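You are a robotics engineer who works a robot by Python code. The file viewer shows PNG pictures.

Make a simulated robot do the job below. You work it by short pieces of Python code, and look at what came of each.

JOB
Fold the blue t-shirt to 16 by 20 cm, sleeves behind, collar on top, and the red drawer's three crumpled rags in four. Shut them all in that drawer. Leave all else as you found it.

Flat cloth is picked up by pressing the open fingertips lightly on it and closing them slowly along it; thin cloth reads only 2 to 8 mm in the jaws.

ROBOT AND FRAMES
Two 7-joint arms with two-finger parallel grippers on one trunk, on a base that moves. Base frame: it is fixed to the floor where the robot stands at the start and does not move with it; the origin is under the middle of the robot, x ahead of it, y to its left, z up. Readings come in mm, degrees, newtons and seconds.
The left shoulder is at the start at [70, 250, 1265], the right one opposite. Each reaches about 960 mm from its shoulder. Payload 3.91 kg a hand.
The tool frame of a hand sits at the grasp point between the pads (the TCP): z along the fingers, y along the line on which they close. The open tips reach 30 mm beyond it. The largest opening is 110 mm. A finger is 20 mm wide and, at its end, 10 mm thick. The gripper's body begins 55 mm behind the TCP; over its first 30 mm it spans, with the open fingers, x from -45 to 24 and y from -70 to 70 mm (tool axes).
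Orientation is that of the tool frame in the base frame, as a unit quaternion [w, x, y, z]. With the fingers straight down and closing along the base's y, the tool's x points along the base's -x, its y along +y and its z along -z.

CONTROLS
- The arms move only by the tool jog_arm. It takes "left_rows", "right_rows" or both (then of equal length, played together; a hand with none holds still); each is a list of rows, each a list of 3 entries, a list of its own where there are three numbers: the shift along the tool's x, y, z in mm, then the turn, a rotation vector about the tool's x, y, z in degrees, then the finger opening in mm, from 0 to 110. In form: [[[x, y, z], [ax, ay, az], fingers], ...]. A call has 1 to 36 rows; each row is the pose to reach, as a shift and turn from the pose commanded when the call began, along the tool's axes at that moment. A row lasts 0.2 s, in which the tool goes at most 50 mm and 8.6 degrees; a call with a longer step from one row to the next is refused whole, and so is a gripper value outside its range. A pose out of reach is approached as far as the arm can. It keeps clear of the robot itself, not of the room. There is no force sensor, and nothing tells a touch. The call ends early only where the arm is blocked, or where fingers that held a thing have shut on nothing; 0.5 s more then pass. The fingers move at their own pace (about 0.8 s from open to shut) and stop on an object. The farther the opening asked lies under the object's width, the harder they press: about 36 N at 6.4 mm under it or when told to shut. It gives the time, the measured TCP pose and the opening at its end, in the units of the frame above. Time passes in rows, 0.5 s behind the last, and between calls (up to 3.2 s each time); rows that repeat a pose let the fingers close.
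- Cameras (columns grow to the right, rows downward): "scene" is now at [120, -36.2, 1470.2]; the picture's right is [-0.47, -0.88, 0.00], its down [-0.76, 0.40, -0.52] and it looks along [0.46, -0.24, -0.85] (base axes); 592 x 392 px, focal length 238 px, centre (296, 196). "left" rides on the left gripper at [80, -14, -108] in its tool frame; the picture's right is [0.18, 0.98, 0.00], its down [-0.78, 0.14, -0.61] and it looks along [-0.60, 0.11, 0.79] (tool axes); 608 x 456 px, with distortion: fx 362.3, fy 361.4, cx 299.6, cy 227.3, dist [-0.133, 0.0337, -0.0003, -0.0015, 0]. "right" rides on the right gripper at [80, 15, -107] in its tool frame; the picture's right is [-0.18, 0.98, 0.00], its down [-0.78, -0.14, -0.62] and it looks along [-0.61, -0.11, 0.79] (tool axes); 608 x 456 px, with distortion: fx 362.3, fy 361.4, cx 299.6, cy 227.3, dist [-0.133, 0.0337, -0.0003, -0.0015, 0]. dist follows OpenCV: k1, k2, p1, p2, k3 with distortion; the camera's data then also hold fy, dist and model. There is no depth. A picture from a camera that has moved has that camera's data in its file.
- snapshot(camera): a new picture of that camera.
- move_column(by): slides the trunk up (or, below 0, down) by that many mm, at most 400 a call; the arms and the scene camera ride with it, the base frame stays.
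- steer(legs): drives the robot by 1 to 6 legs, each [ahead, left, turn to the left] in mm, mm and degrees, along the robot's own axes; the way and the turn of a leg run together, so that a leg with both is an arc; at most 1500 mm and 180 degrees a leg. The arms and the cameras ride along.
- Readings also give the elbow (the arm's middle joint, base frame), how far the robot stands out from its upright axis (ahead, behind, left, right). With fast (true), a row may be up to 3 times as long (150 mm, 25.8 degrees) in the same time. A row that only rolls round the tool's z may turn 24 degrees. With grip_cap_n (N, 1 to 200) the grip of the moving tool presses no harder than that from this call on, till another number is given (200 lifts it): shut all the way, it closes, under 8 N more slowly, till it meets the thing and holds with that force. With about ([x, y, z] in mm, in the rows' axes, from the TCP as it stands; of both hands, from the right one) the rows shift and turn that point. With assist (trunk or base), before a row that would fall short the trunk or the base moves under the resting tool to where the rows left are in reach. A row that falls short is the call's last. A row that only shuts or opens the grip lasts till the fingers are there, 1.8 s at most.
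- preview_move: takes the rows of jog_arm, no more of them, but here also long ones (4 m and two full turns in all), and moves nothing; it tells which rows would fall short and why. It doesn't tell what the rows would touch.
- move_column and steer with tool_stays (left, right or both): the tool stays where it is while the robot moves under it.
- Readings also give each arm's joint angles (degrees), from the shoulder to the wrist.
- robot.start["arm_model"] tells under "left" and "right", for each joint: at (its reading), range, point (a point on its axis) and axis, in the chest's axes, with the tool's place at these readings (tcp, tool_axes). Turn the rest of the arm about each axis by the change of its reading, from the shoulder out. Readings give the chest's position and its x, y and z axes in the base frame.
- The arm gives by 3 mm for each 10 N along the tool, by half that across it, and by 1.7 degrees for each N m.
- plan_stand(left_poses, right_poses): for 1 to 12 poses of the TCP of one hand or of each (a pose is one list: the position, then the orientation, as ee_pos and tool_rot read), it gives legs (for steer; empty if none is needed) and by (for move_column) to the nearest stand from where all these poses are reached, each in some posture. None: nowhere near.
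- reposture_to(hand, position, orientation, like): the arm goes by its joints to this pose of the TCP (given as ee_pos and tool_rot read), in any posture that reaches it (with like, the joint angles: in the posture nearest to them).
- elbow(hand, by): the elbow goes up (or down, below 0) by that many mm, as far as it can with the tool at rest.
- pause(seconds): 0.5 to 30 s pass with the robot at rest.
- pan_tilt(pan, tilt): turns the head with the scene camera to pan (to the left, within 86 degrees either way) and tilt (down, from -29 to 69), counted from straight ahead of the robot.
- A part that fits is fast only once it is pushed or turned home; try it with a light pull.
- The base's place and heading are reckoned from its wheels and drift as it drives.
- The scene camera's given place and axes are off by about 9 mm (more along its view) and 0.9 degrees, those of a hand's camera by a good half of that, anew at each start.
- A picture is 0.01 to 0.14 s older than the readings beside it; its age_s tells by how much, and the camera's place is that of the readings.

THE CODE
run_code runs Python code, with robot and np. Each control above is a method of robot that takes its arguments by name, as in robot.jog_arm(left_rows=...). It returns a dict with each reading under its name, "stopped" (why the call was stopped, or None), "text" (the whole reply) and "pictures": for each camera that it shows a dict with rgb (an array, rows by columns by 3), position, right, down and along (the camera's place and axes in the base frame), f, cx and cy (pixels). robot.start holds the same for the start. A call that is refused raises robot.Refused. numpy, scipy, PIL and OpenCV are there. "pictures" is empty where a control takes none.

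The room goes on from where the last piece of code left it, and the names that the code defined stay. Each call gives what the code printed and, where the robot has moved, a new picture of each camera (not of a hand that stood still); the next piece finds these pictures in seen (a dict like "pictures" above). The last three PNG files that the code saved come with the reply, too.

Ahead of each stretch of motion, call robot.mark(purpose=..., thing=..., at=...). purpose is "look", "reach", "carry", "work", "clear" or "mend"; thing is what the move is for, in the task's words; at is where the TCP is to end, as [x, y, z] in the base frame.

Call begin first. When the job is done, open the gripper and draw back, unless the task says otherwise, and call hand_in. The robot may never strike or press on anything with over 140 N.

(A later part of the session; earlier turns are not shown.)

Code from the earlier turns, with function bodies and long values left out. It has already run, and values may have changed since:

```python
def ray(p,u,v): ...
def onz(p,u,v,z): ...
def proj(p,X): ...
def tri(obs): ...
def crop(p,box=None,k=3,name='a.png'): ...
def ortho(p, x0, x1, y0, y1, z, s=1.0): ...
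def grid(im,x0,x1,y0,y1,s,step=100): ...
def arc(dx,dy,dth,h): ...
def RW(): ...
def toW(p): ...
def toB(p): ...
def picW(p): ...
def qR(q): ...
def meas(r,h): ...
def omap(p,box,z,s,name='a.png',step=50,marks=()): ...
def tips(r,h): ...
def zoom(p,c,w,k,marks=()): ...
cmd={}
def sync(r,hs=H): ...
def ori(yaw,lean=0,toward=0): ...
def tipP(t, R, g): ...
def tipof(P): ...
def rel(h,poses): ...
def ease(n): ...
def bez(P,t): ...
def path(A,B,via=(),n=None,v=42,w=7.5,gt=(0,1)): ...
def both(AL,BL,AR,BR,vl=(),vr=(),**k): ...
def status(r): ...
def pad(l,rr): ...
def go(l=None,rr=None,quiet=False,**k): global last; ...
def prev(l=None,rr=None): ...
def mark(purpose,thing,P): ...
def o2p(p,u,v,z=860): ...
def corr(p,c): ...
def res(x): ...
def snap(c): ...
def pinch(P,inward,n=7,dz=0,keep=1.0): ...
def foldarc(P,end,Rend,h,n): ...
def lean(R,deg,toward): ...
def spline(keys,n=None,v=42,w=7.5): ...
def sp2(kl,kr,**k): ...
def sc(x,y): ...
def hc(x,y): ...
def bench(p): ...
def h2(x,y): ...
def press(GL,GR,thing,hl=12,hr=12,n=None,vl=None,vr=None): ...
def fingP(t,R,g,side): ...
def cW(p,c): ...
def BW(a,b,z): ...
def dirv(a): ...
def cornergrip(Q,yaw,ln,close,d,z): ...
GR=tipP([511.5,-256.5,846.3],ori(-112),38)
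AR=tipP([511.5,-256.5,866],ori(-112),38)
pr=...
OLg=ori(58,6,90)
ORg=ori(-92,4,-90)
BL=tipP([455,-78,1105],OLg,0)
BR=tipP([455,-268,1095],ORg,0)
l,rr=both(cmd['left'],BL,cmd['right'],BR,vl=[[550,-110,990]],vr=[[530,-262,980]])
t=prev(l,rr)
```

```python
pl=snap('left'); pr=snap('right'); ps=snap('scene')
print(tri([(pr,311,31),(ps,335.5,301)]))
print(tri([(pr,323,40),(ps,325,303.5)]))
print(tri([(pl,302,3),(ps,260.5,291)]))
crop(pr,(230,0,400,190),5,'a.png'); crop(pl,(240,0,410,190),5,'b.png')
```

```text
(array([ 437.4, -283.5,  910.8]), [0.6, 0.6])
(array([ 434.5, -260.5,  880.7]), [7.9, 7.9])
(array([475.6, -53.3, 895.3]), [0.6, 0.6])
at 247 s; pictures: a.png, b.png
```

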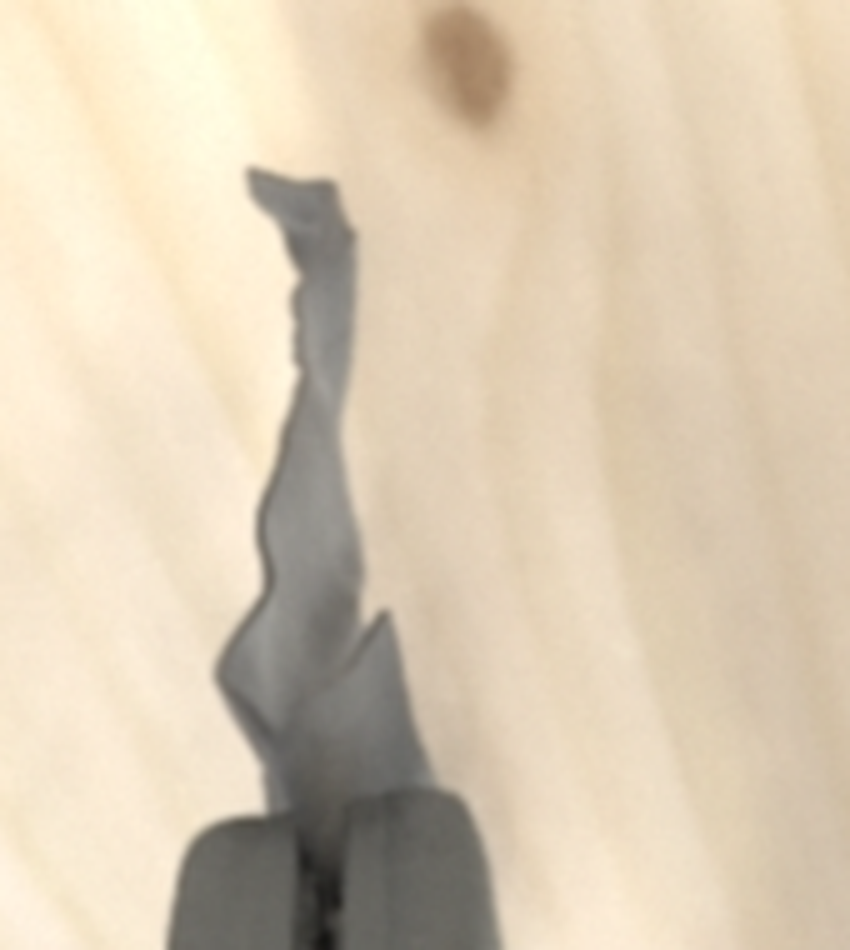

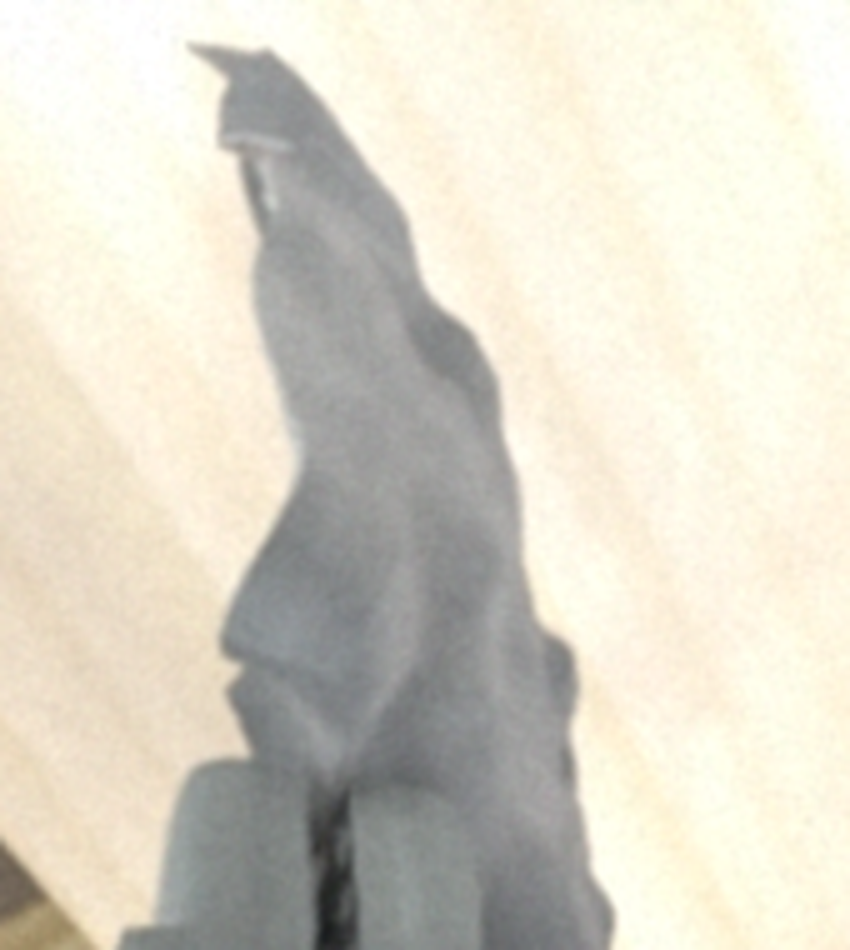

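```python
vL,vR=-73,-273
kl=[cmd['left']]+[tipP([u,vL,z+6],OLg,0) for u,z in [(475,1048),(540,988),(605,940)]]
kr=[cmd['right']]+[tipP([u+6,vR,z],ORg,0) for u,z in [(475,1048),(540,988),(603,940)]]
l,rr=sp2(kl,kr,v=28)
t=prev(l,rr); print(t,len(l))
if 'every row' in t:
    mark('work','grey rag',kr[-1])
    r=go(l,rr)
    ps=snap('scene'); pl=snap('left'); pr=snap('right')
    omap(ps,(380,700,-340,-20),853,3,'a.png',step=20)
    omap(pl,(380,700,-340,-20),853,3,'b.png',step=20)
    omap(pr,(380,700,-340,-20),853,3,'c.png',step=20)
```

```text
every row is in reach 10
left tip [605.  -74.1 944.6] meas-cmd [ 0.  -1.3 -1.3] rot err 0.3 gap 2.0 J [67.1, 27.8, -96.9, 87.3, 72.3, -67.0, -59.1]
right tip [ 608.6 -271.9  939.9] meas-cmd [-0.3  1.1 -0.1] rot err 0.4 gap 2.4 J [63.4, 28.9, -91.7, 86.8, 68.8, -71.0, -26.8]
t 249.8 stopped None chest z 1429.5
at 250 s; pictures: scene, right, left, a.png, b.png, c.png
```

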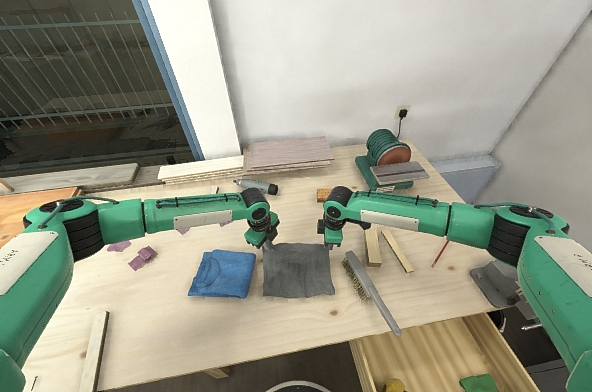

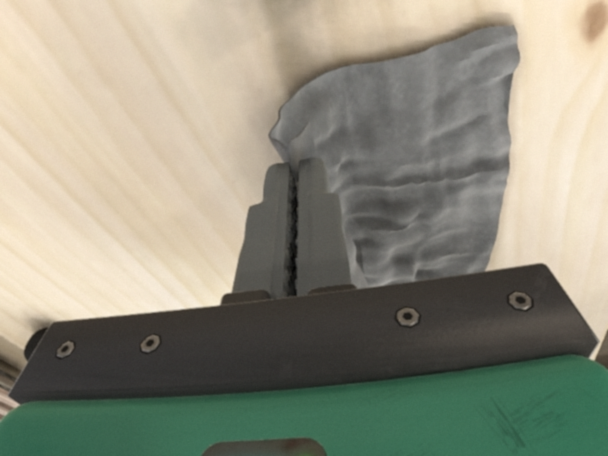

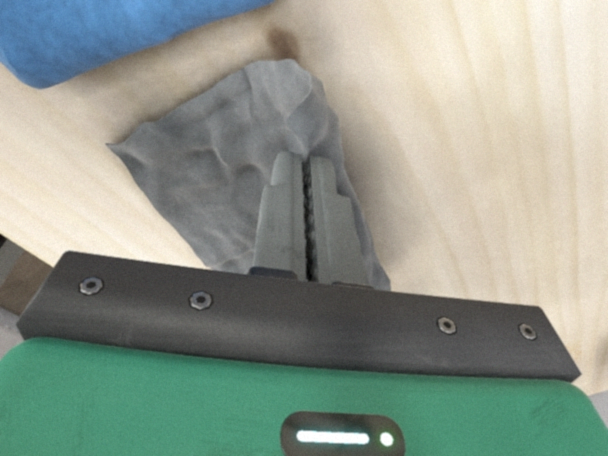

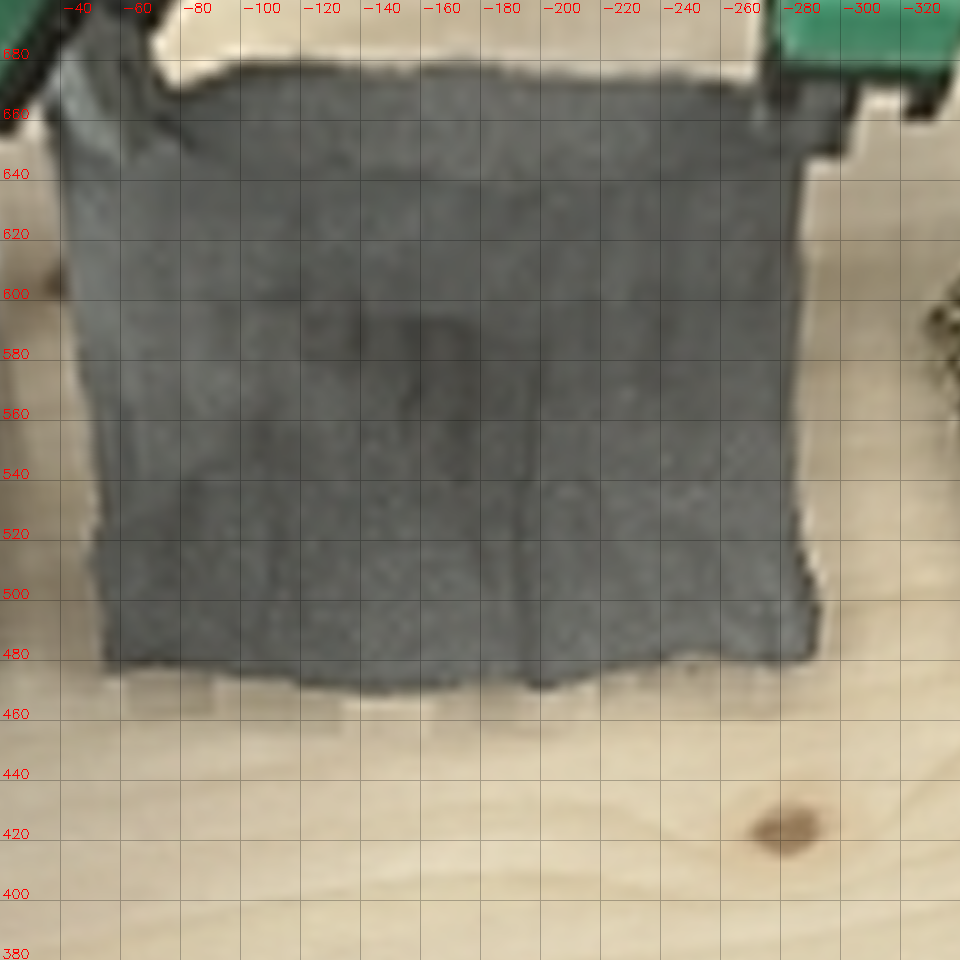

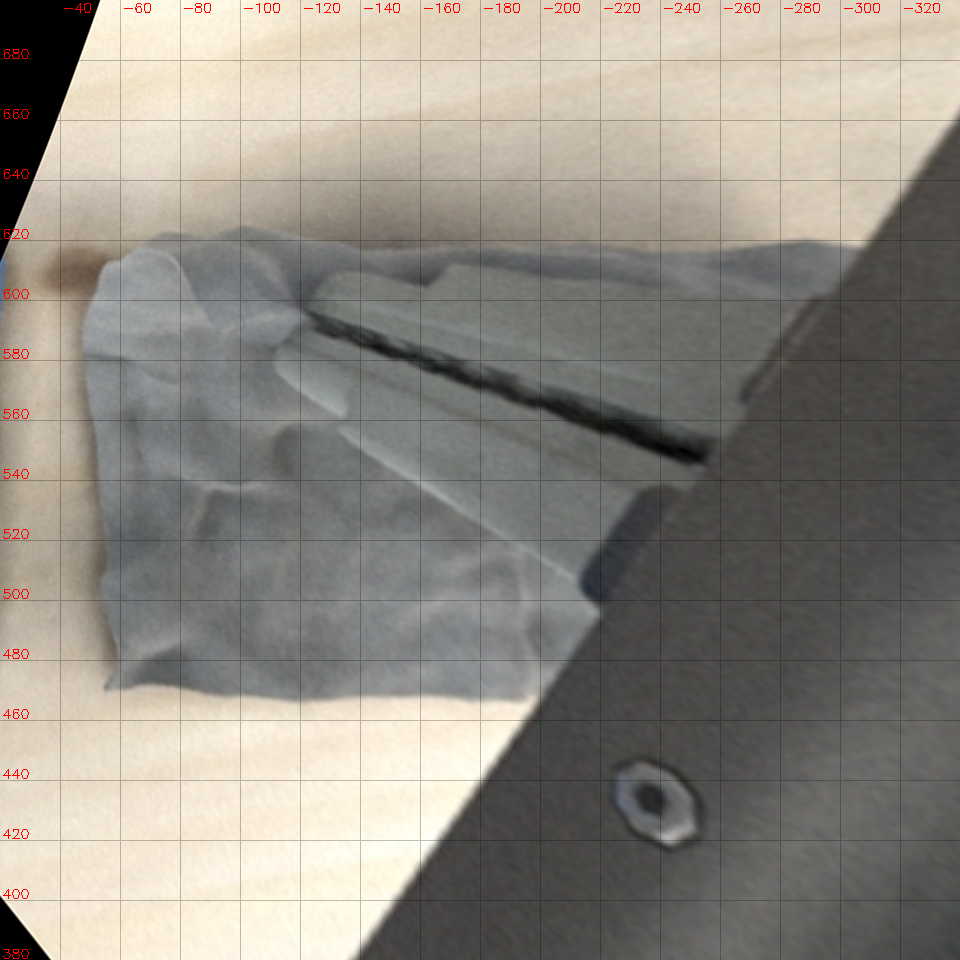

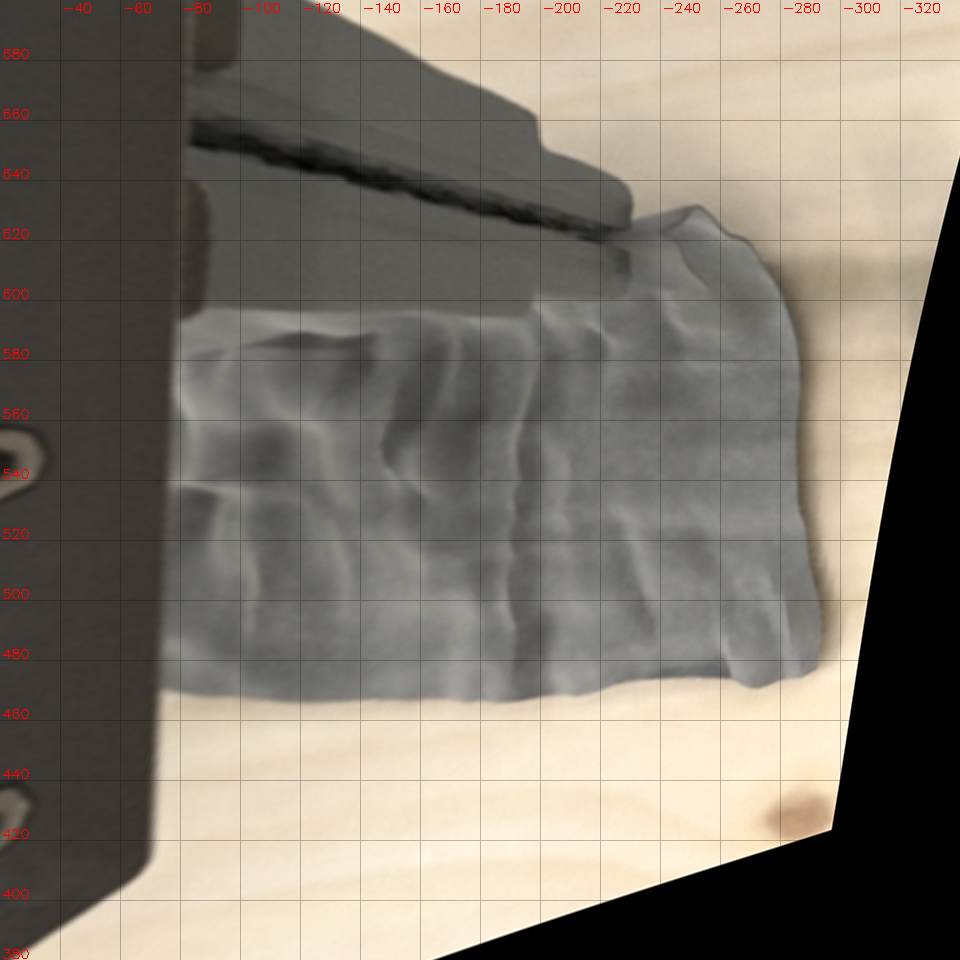

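```python
OLf=ori(50,8,150); ORf=ori(-92,8,-170)
kl=[cmd['left'],tipP([555,-74,932],ori(55,6,120),0),tipP([505,-74,897],ori(52,7,140),0),tipP([481,-75,864],OLf,0)]
kr=[cmd['right'],tipP([565,-273,928],ori(-92,5,-130),0),tipP([520,-274,893],ori(-92,7,-160),0),tipP([497,-274,860],ORf,0)]
l,rr=sp2(kl,kr,v=24)
t=prev(l,rr); print(t,len(l))
if 'every row' in t:
    mark('work','grey rag',kr[-1])
    r=go(l,rr)
    ps=snap('scene'); pl=snap('left'); pr=snap('right')
    omap(ps,(420,660,-340,-20),857,3,'a.png',step=20)
    omap(pl,(420,660,-340,-20),855,3,'b.png',step=20)
    omap(pr,(420,660,-340,-20),855,3,'c.png',step=20)
print([ (j['range']) for j in robot.start['arm_model']['right']['joints']] if 'joints' in robot.start['arm_model']['right'] else robot.start['arm_model']['right'])
```

```text
every row is in reach 8
left tip [480.3 -75.1 863.7] meas-cmd [-0.7 -0.2 -0.3] rot err 0.3 gap 2.0 J [58.1, 30.4, -106.1, 101.7, 46.4, -62.7, -43.9]
right tip [ 495.5 -273.   861.3] meas-cmd [-1.4  1.   1.3] rot err 0.1 gap 2.4 J [53.5, 32.1, -99.3, 100.4, 44.1, -67.0, -7.1]
t 252.0 stopped None chest z 1430.0
{'at': [5.21, 55.43, -48.02, 125.35, 37.91, -83.38, 55.82], 'range': [[-66.0, 170.0], [-23.0, 147.0], [-147.0, 147.0], [2.0, 144.0], [-164.0, 164.0], [-115.0, 115.0], [-172.0, 172.0]], 'point': [[66.8, -173.3, 0.7], [66.8, -248.9, 0.7], [73.2, -347.7, -67.0], [102.4, -570.0, -235.9], [177.9, -481.4, -265.7], [318.6, -275.0, -295.9], [318.9, -275.6, -350.9]], 'axis': [[0.0, -1.0, 0.0009], [-0.9956, -0.0001, -0.0932], [0.0529, -0.8239, -0.5642], [0.6888, -0.379, 0.618], [0.5591, 0.8203, -0.1201], [0.827, -0.5622, 0.0102], [0.0057, -0.0097, -0.9999]], 'slides': [False, False, False, False, False, False, False], 'tcp': [319.6, -276.9, -485.9], 'tool_axes': [[-1.0, 0.0006, -0.0057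], [0.0006, 1.0, -0.0097], [0.0057, -0.0097, -0.9999]]}
at 252 s; pictures: scene, right, left, a.png, b.png, c.png
```

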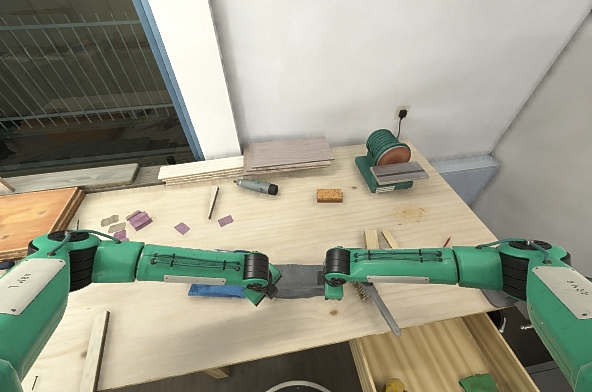

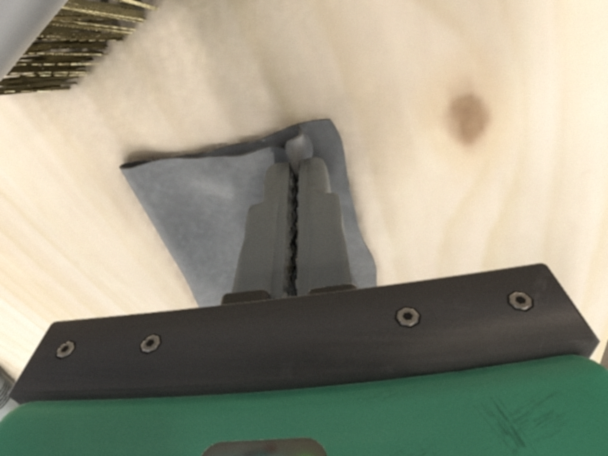

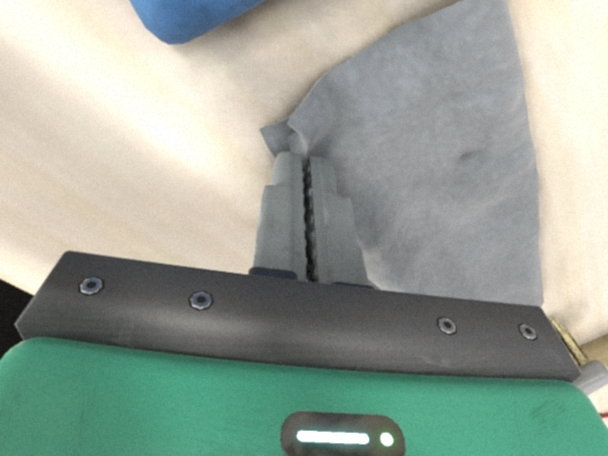

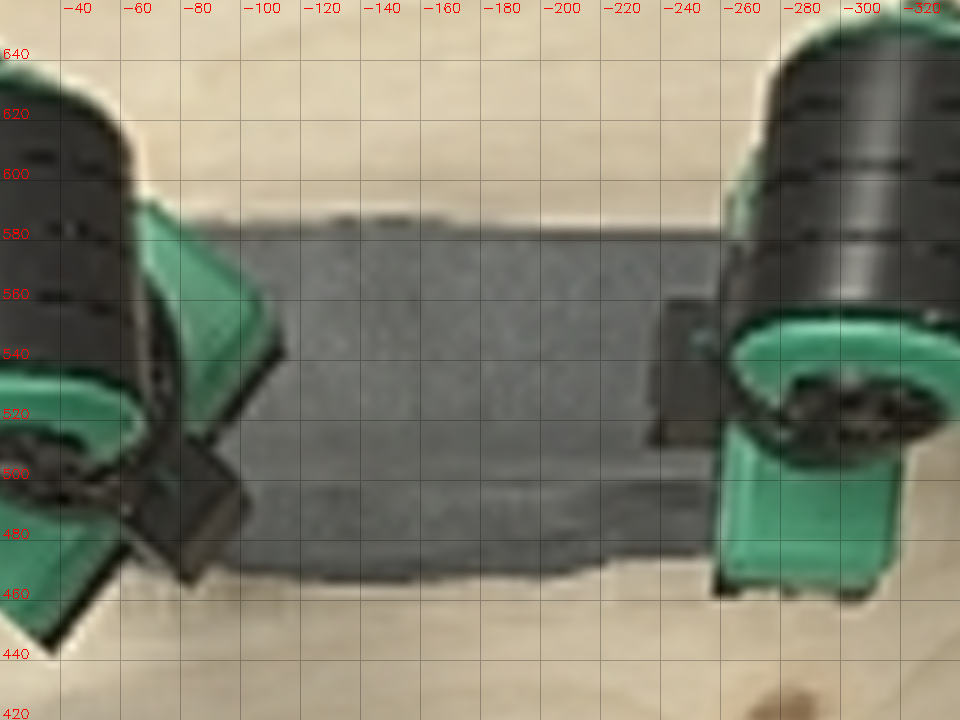

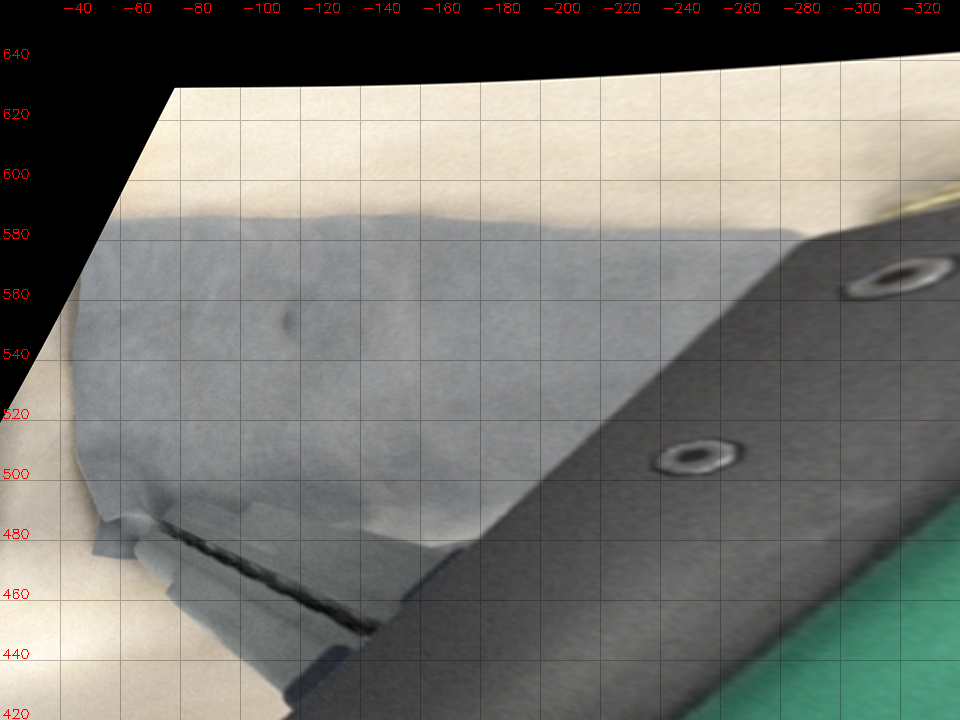

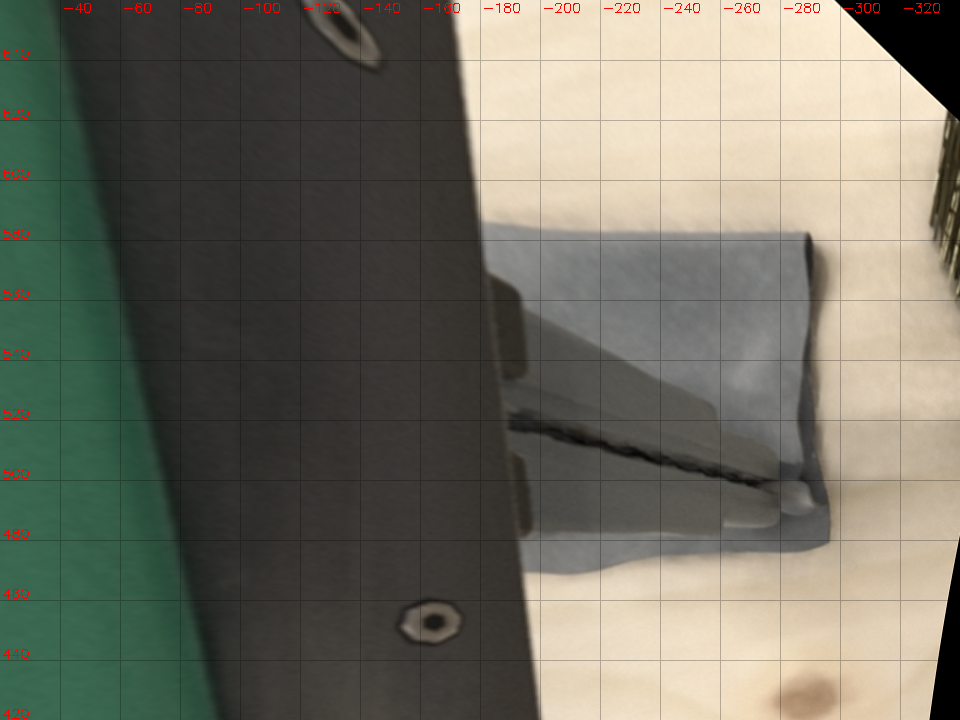

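```python
PL,PR=cmd['left'],cmd['right']
tl,tr=tipof(PL),tipof(PR)
l=[tipP(tl+[-1,1,-3],PL[1],12),tipP(tl+[-2,2,-3],PL[1],26),tipP(tl+[-2,2,0],PL[1],34)]
rr=[tipP(tr+[-1,0,-2],PR[1],12),tipP(tr+[-2,0,-2],PR[1],26),tipP(tr+[-2,0,1],PR[1],34)]
BL=tipP([500,10,985],ori(80,15,90),40)
BR=tipP([528,-171,915],ori(-180),46)
l2,r2=both(l[-1],BL,rr[-1],BR,vl=[tl+[0,0,90]],vr=[tr+[0,0,75]],w=8)
l+=l2; rr+=r2
t=prev(l,rr); print(t,len(l))
if 'every row' in t:
    mark('clear','grey rag',BR)
    r=go(l,rr)
    ps=snap('scene'); pl=snap('left'); pr=snap('right')
    omap(ps,(420,660,-340,-20),857,3,'a.png',step=20)
    omap(pl,(420,660,-340,-20),855,3,'b.png',step=20)
    omap(pr,(420,660,-340,-20),855,3,'c.png',step=20)
```

```text
every row is in reach 17
left tip [499.2  10.1 984. ] meas-cmd [-0.6  0.  -1. ] rot err 0.4 gap 40.5 J [62.7, 50.6, -93.4, 112.2, 70.9, -61.3, -37.1]
right tip [ 528.4 -171.   915.7] meas-cmd [0.5 0.1 0.7] rot err 0.4 gap 46.4 J [46.5, 16.7, -77.7, 89.9, 48.5, -87.8, 69.5]
t 256.7 stopped None chest z 1429.7
at 257 s; pictures: scene, right, left, a.png, b.png, c.png
```

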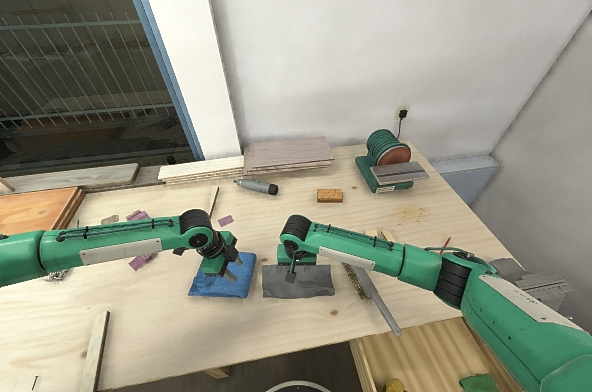

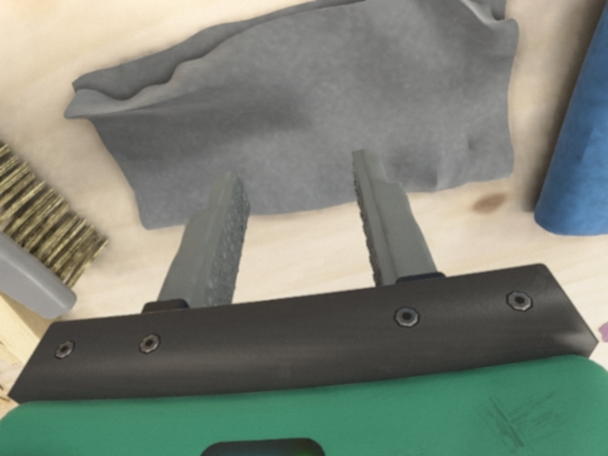

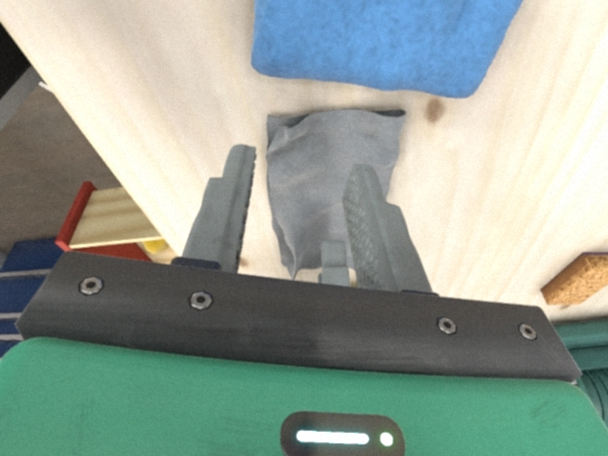

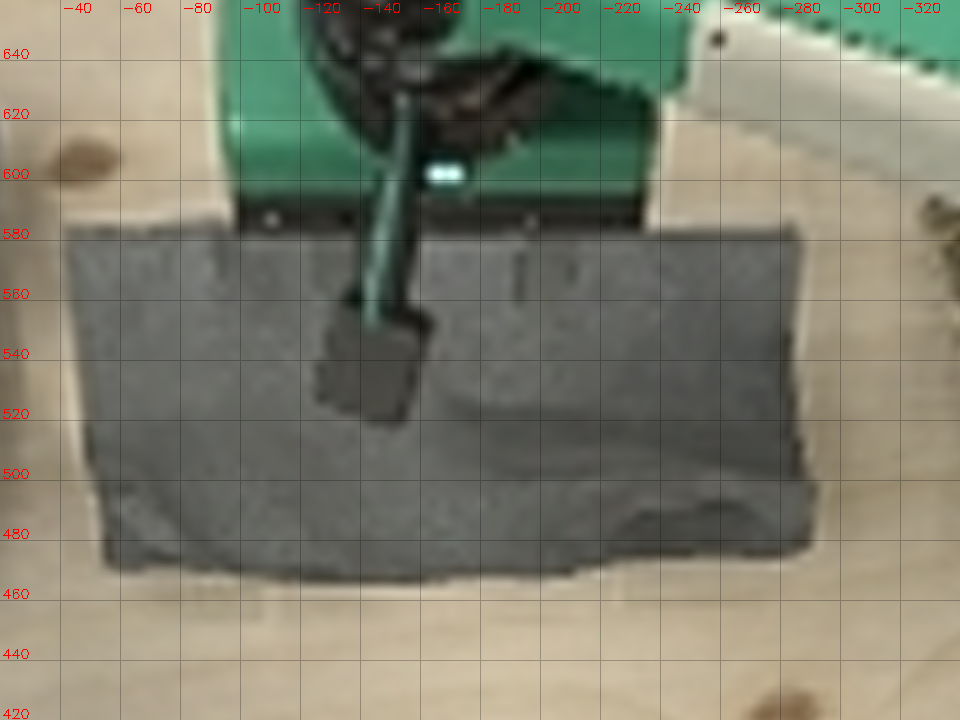

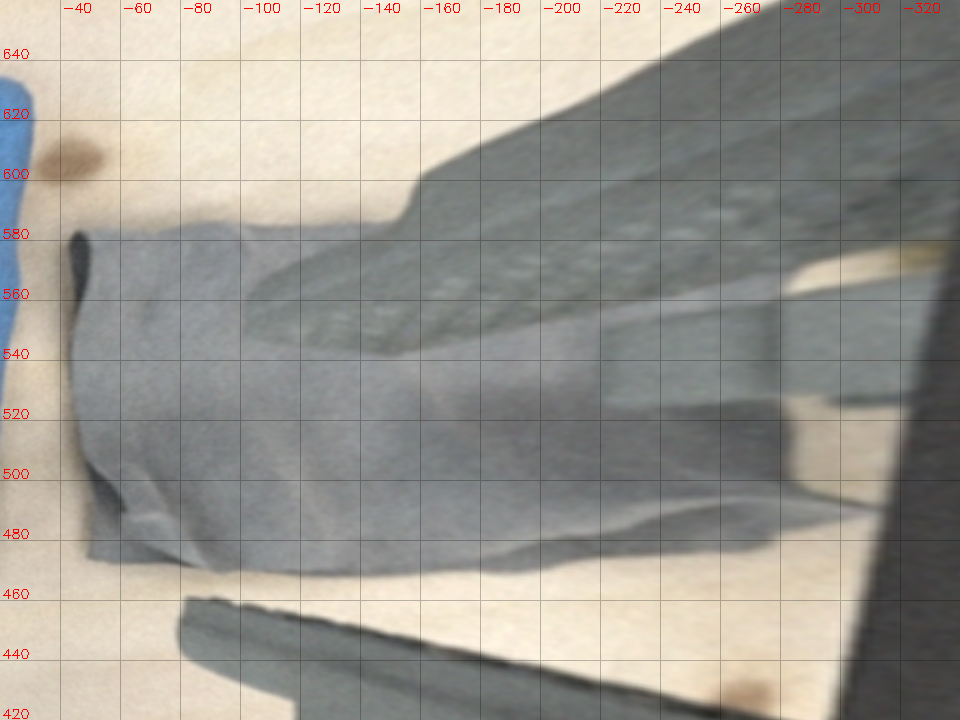

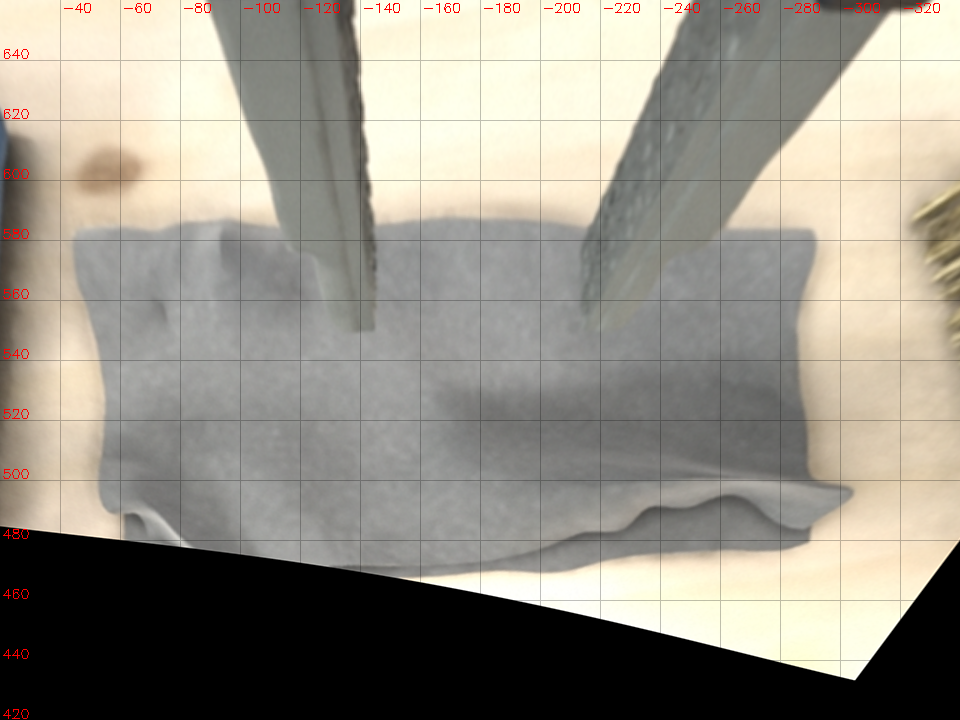

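```python
GR=tipP([529,-168,846.5],ori(-180),46)
rr=path(cmd['right'],tipP([529,-168,862],ori(-180),46),n=3)+path(tipP([529,-168,862],ori(-180),46),GR,n=2)+[GR]
rr+=pinch(GR,[0,0],n=10)
t=prev(None,rr); print(t)
if 'every row' in t:
    mark('reach','grey rag',GR)
    r=go(None,rr)
    pl=snap('left'); pr=snap('right')
    crop(pl,(220,80,460,300),4,'a.png'); crop(pr,(120,30,480,300),2.7,'b.png')
```

```text
every row is in reach
left tip [499.3  10.3 985.2] meas-cmd [-0.6  0.2  0.2] rot err 0.3 gap 40.5 J [62.8, 50.5, -93.3, 112.2, 71.0, -61.4, -37.1]
right tip [ 529.2 -166.9  850.2] meas-cmd [0.2 1.1 3.7] rot err 0.1 gap 3.1 J [42.8, 14.2, -79.0, 81.0, 45.1, -80.7, 66.0]
t 261.1 stopped None chest z 1429.9
at 261 s; pictures: scene, right, a.png, b.png
```

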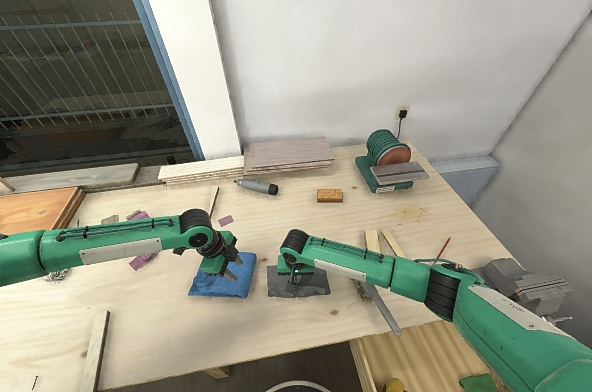

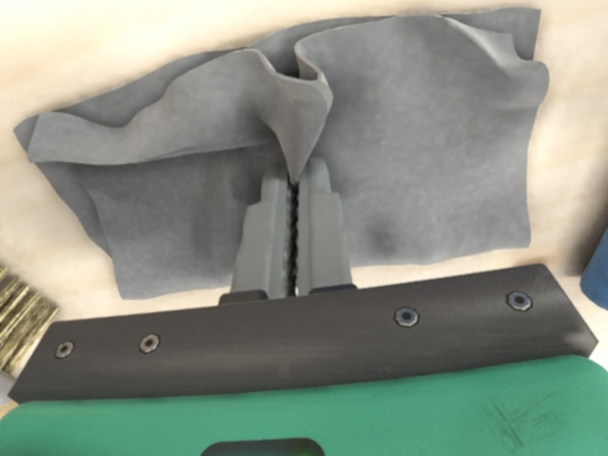

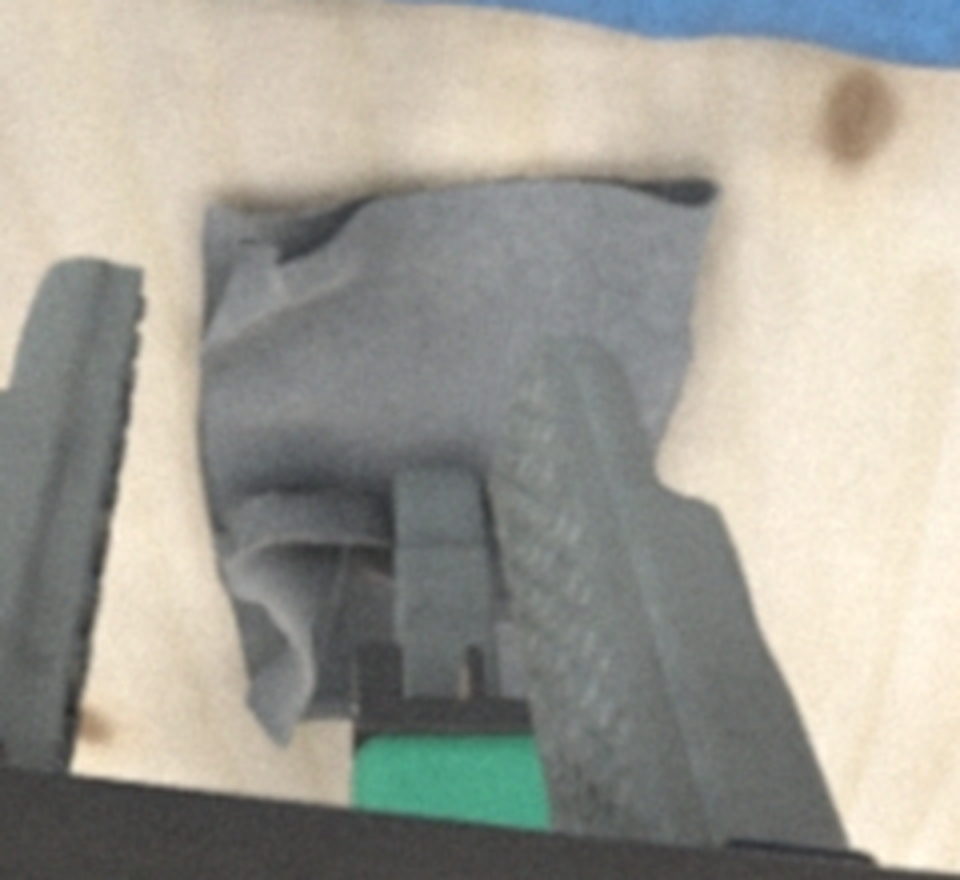

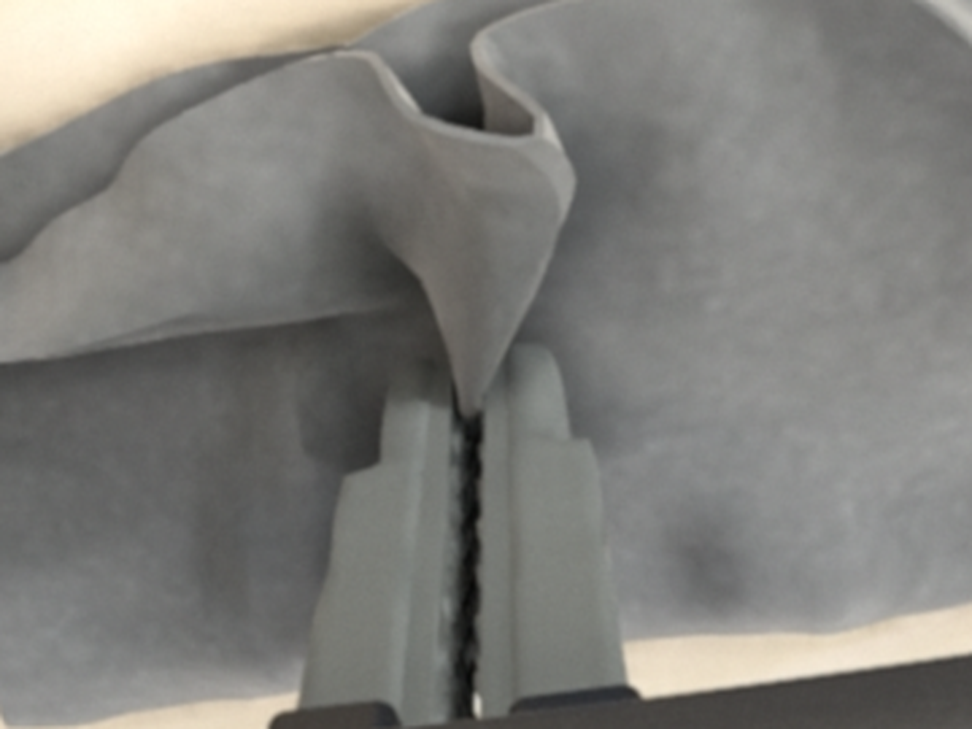

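```python
ps=snap('scene')
omap(ps,(420,660,-340,-20),855,3,'a.png',step=20)
omap(pl,(420,660,-340,-20),853,3,'b.png',step=20)
omap(pr,(420,660,-340,-20),853,3,'c.png',step=20)
```

```text
at 261 s; pictures: a.png, b.png, c.png
```

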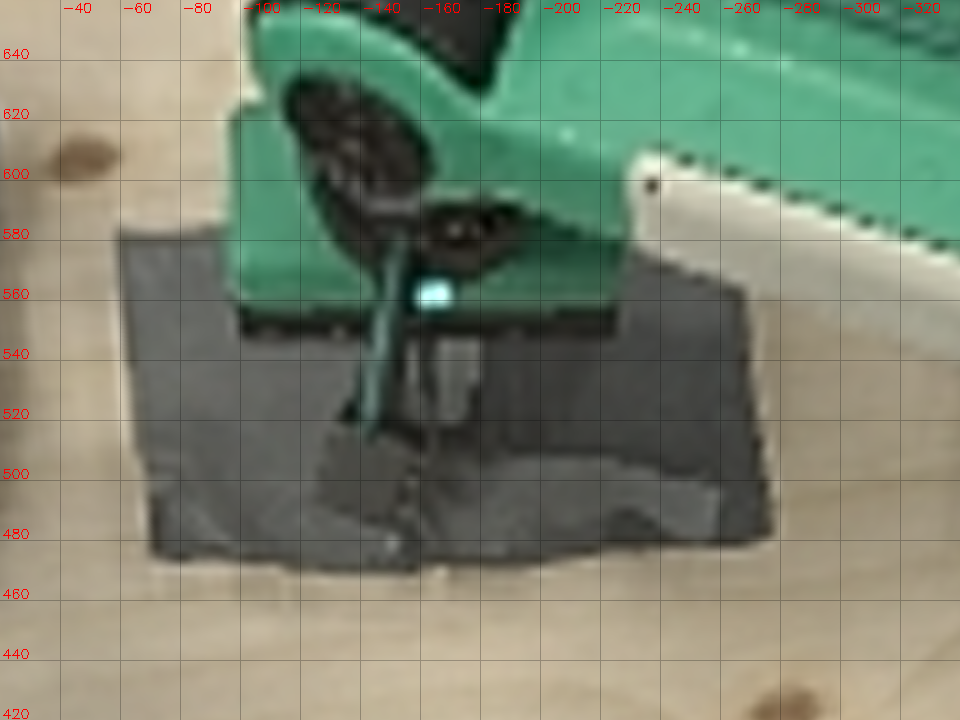

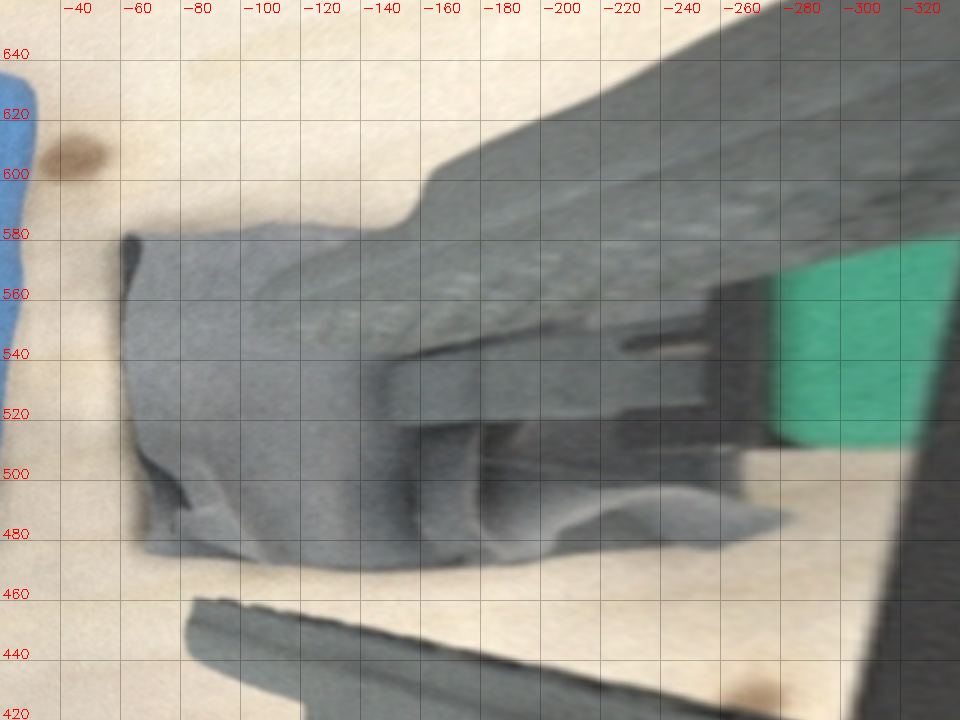

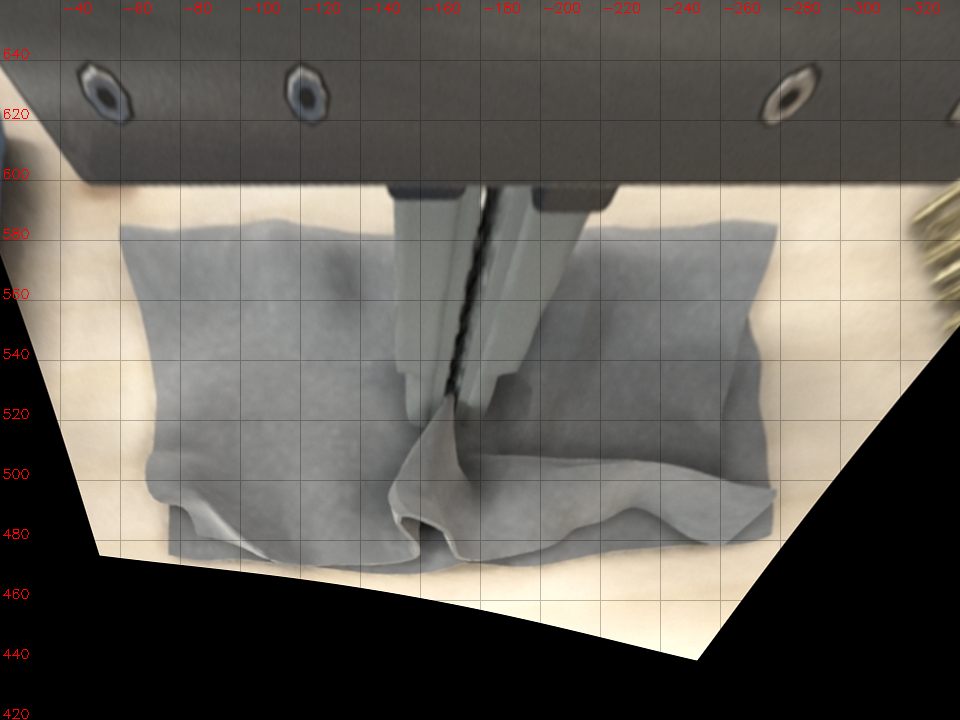

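```python
BR=tipP([529,-168,880],ori(-180),0)
mark('work','grey rag',BR)
r=go(None,path(cmd['right'],BR,n=3))
pl=snap('left'); pr=snap('right')
crop(pl,(220,80,460,300),4,'a.png'); crop(pr,(60,0,560,300),2,'b.png')
```

```text
left tip [499.8  10.4 985.1] meas-cmd [-0.   0.4  0.1] rot err 0.3 gap 40.5 J [62.8, 50.5, -93.3, 112.2, 70.9, -61.3, -37.1]
right tip [ 528.3 -168.4  880.8] meas-cmd [-0.7 -0.3  0.8] rot err 0.2 gap 3.1 J [44.6, 15.5, -78.7, 85.4, 46.7, -84.0, 67.8]
t 262.2 stopped None chest z 1430.6
at 262 s; pictures: scene, right, a.png, b.png
```

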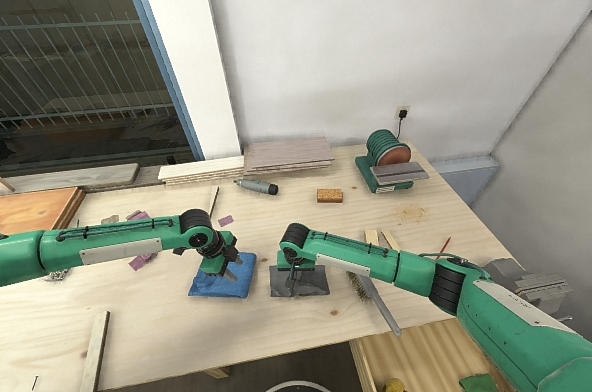

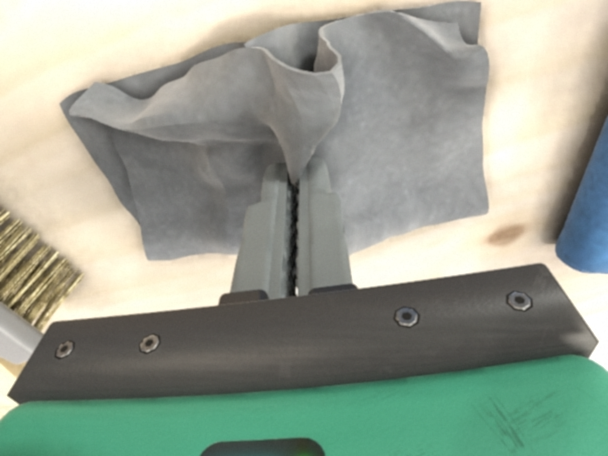

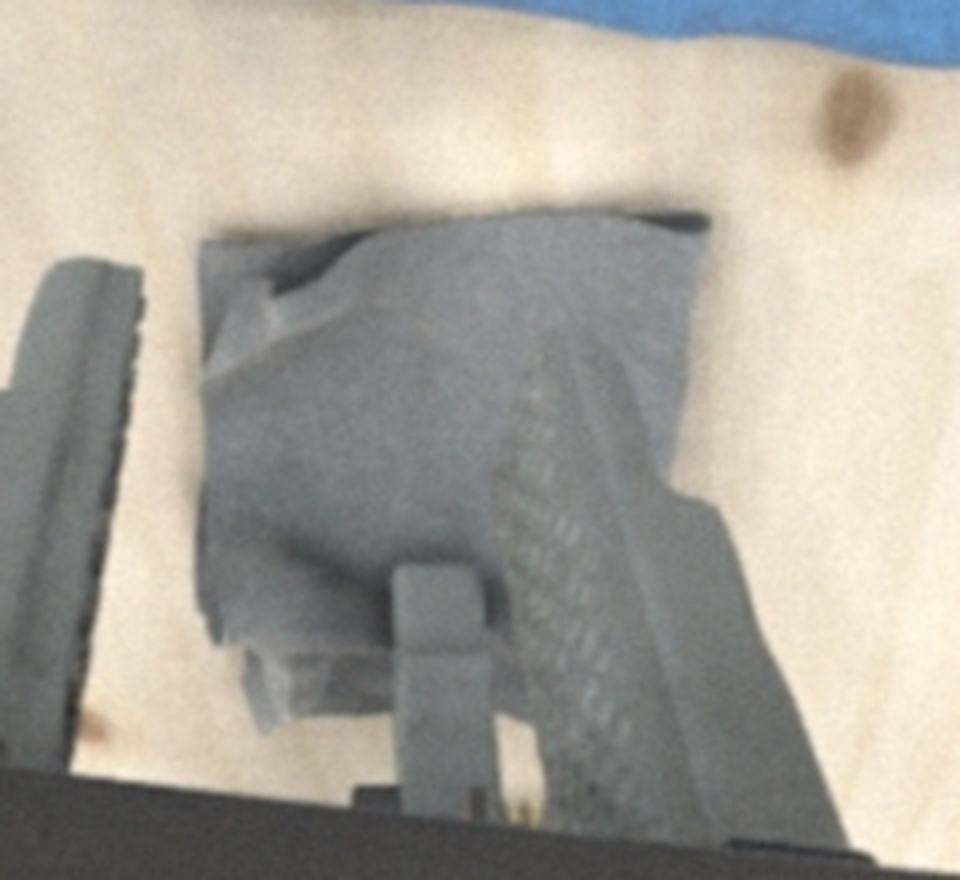

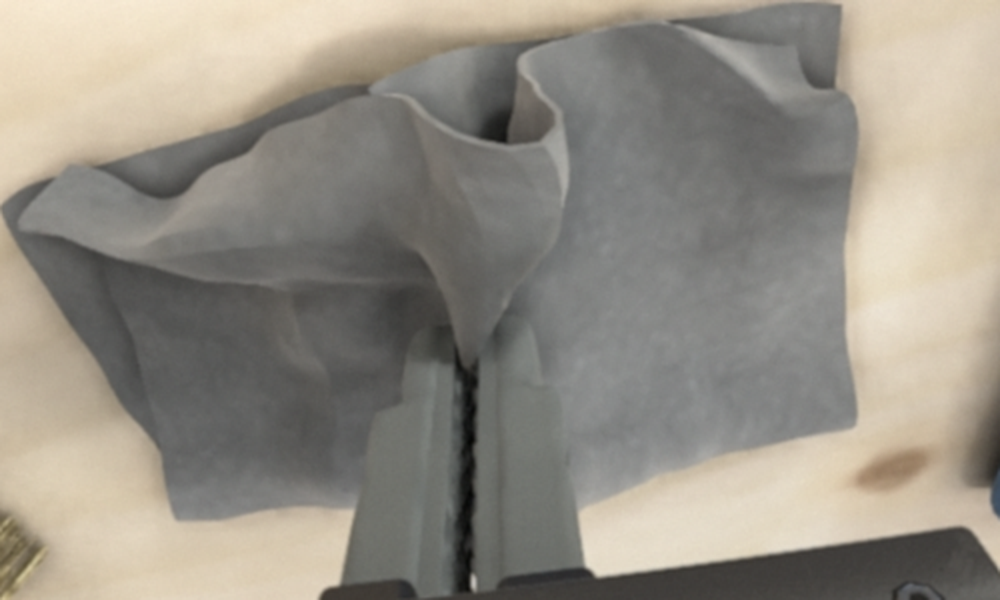

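```python
BR=tipP([520,-175,1005],ori(-175),0)
mark('work','grey rag',BR)
rr=path(cmd['right'],BR,via=[[529,-168,960]],v=25)
print(prev(None,rr))
r=go(None,rr)
pl=snap('left'); pr=snap('right'); ps=snap('scene')
crop(pl,(200,80,460,300),4,'a.png'); crop(pr,(150,0,450,260),3,'b.png'); crop(ps,(230,200,370,320),7,'c.png')
```

```text
every row is in reach
left tip [499.7  10.3 985. ] meas-cmd [-0.2  0.3  0. ] rot err 0.3 gap 40.5 J [62.7, 50.5, -93.4, 112.2, 70.9, -61.3, -37.1]
right tip [ 520.4 -175.2 1005.6] meas-cmd [ 0.4 -0.2  0.6] rot err 0.4 gap 3.1 J [51.3, 18.9, -74.5, 100.4, 54.0, -96.8, 69.5]
t 264.0 stopped None chest z 1431.0
at 264 s; pictures: scene, right, a.png, b.png, c.png
```

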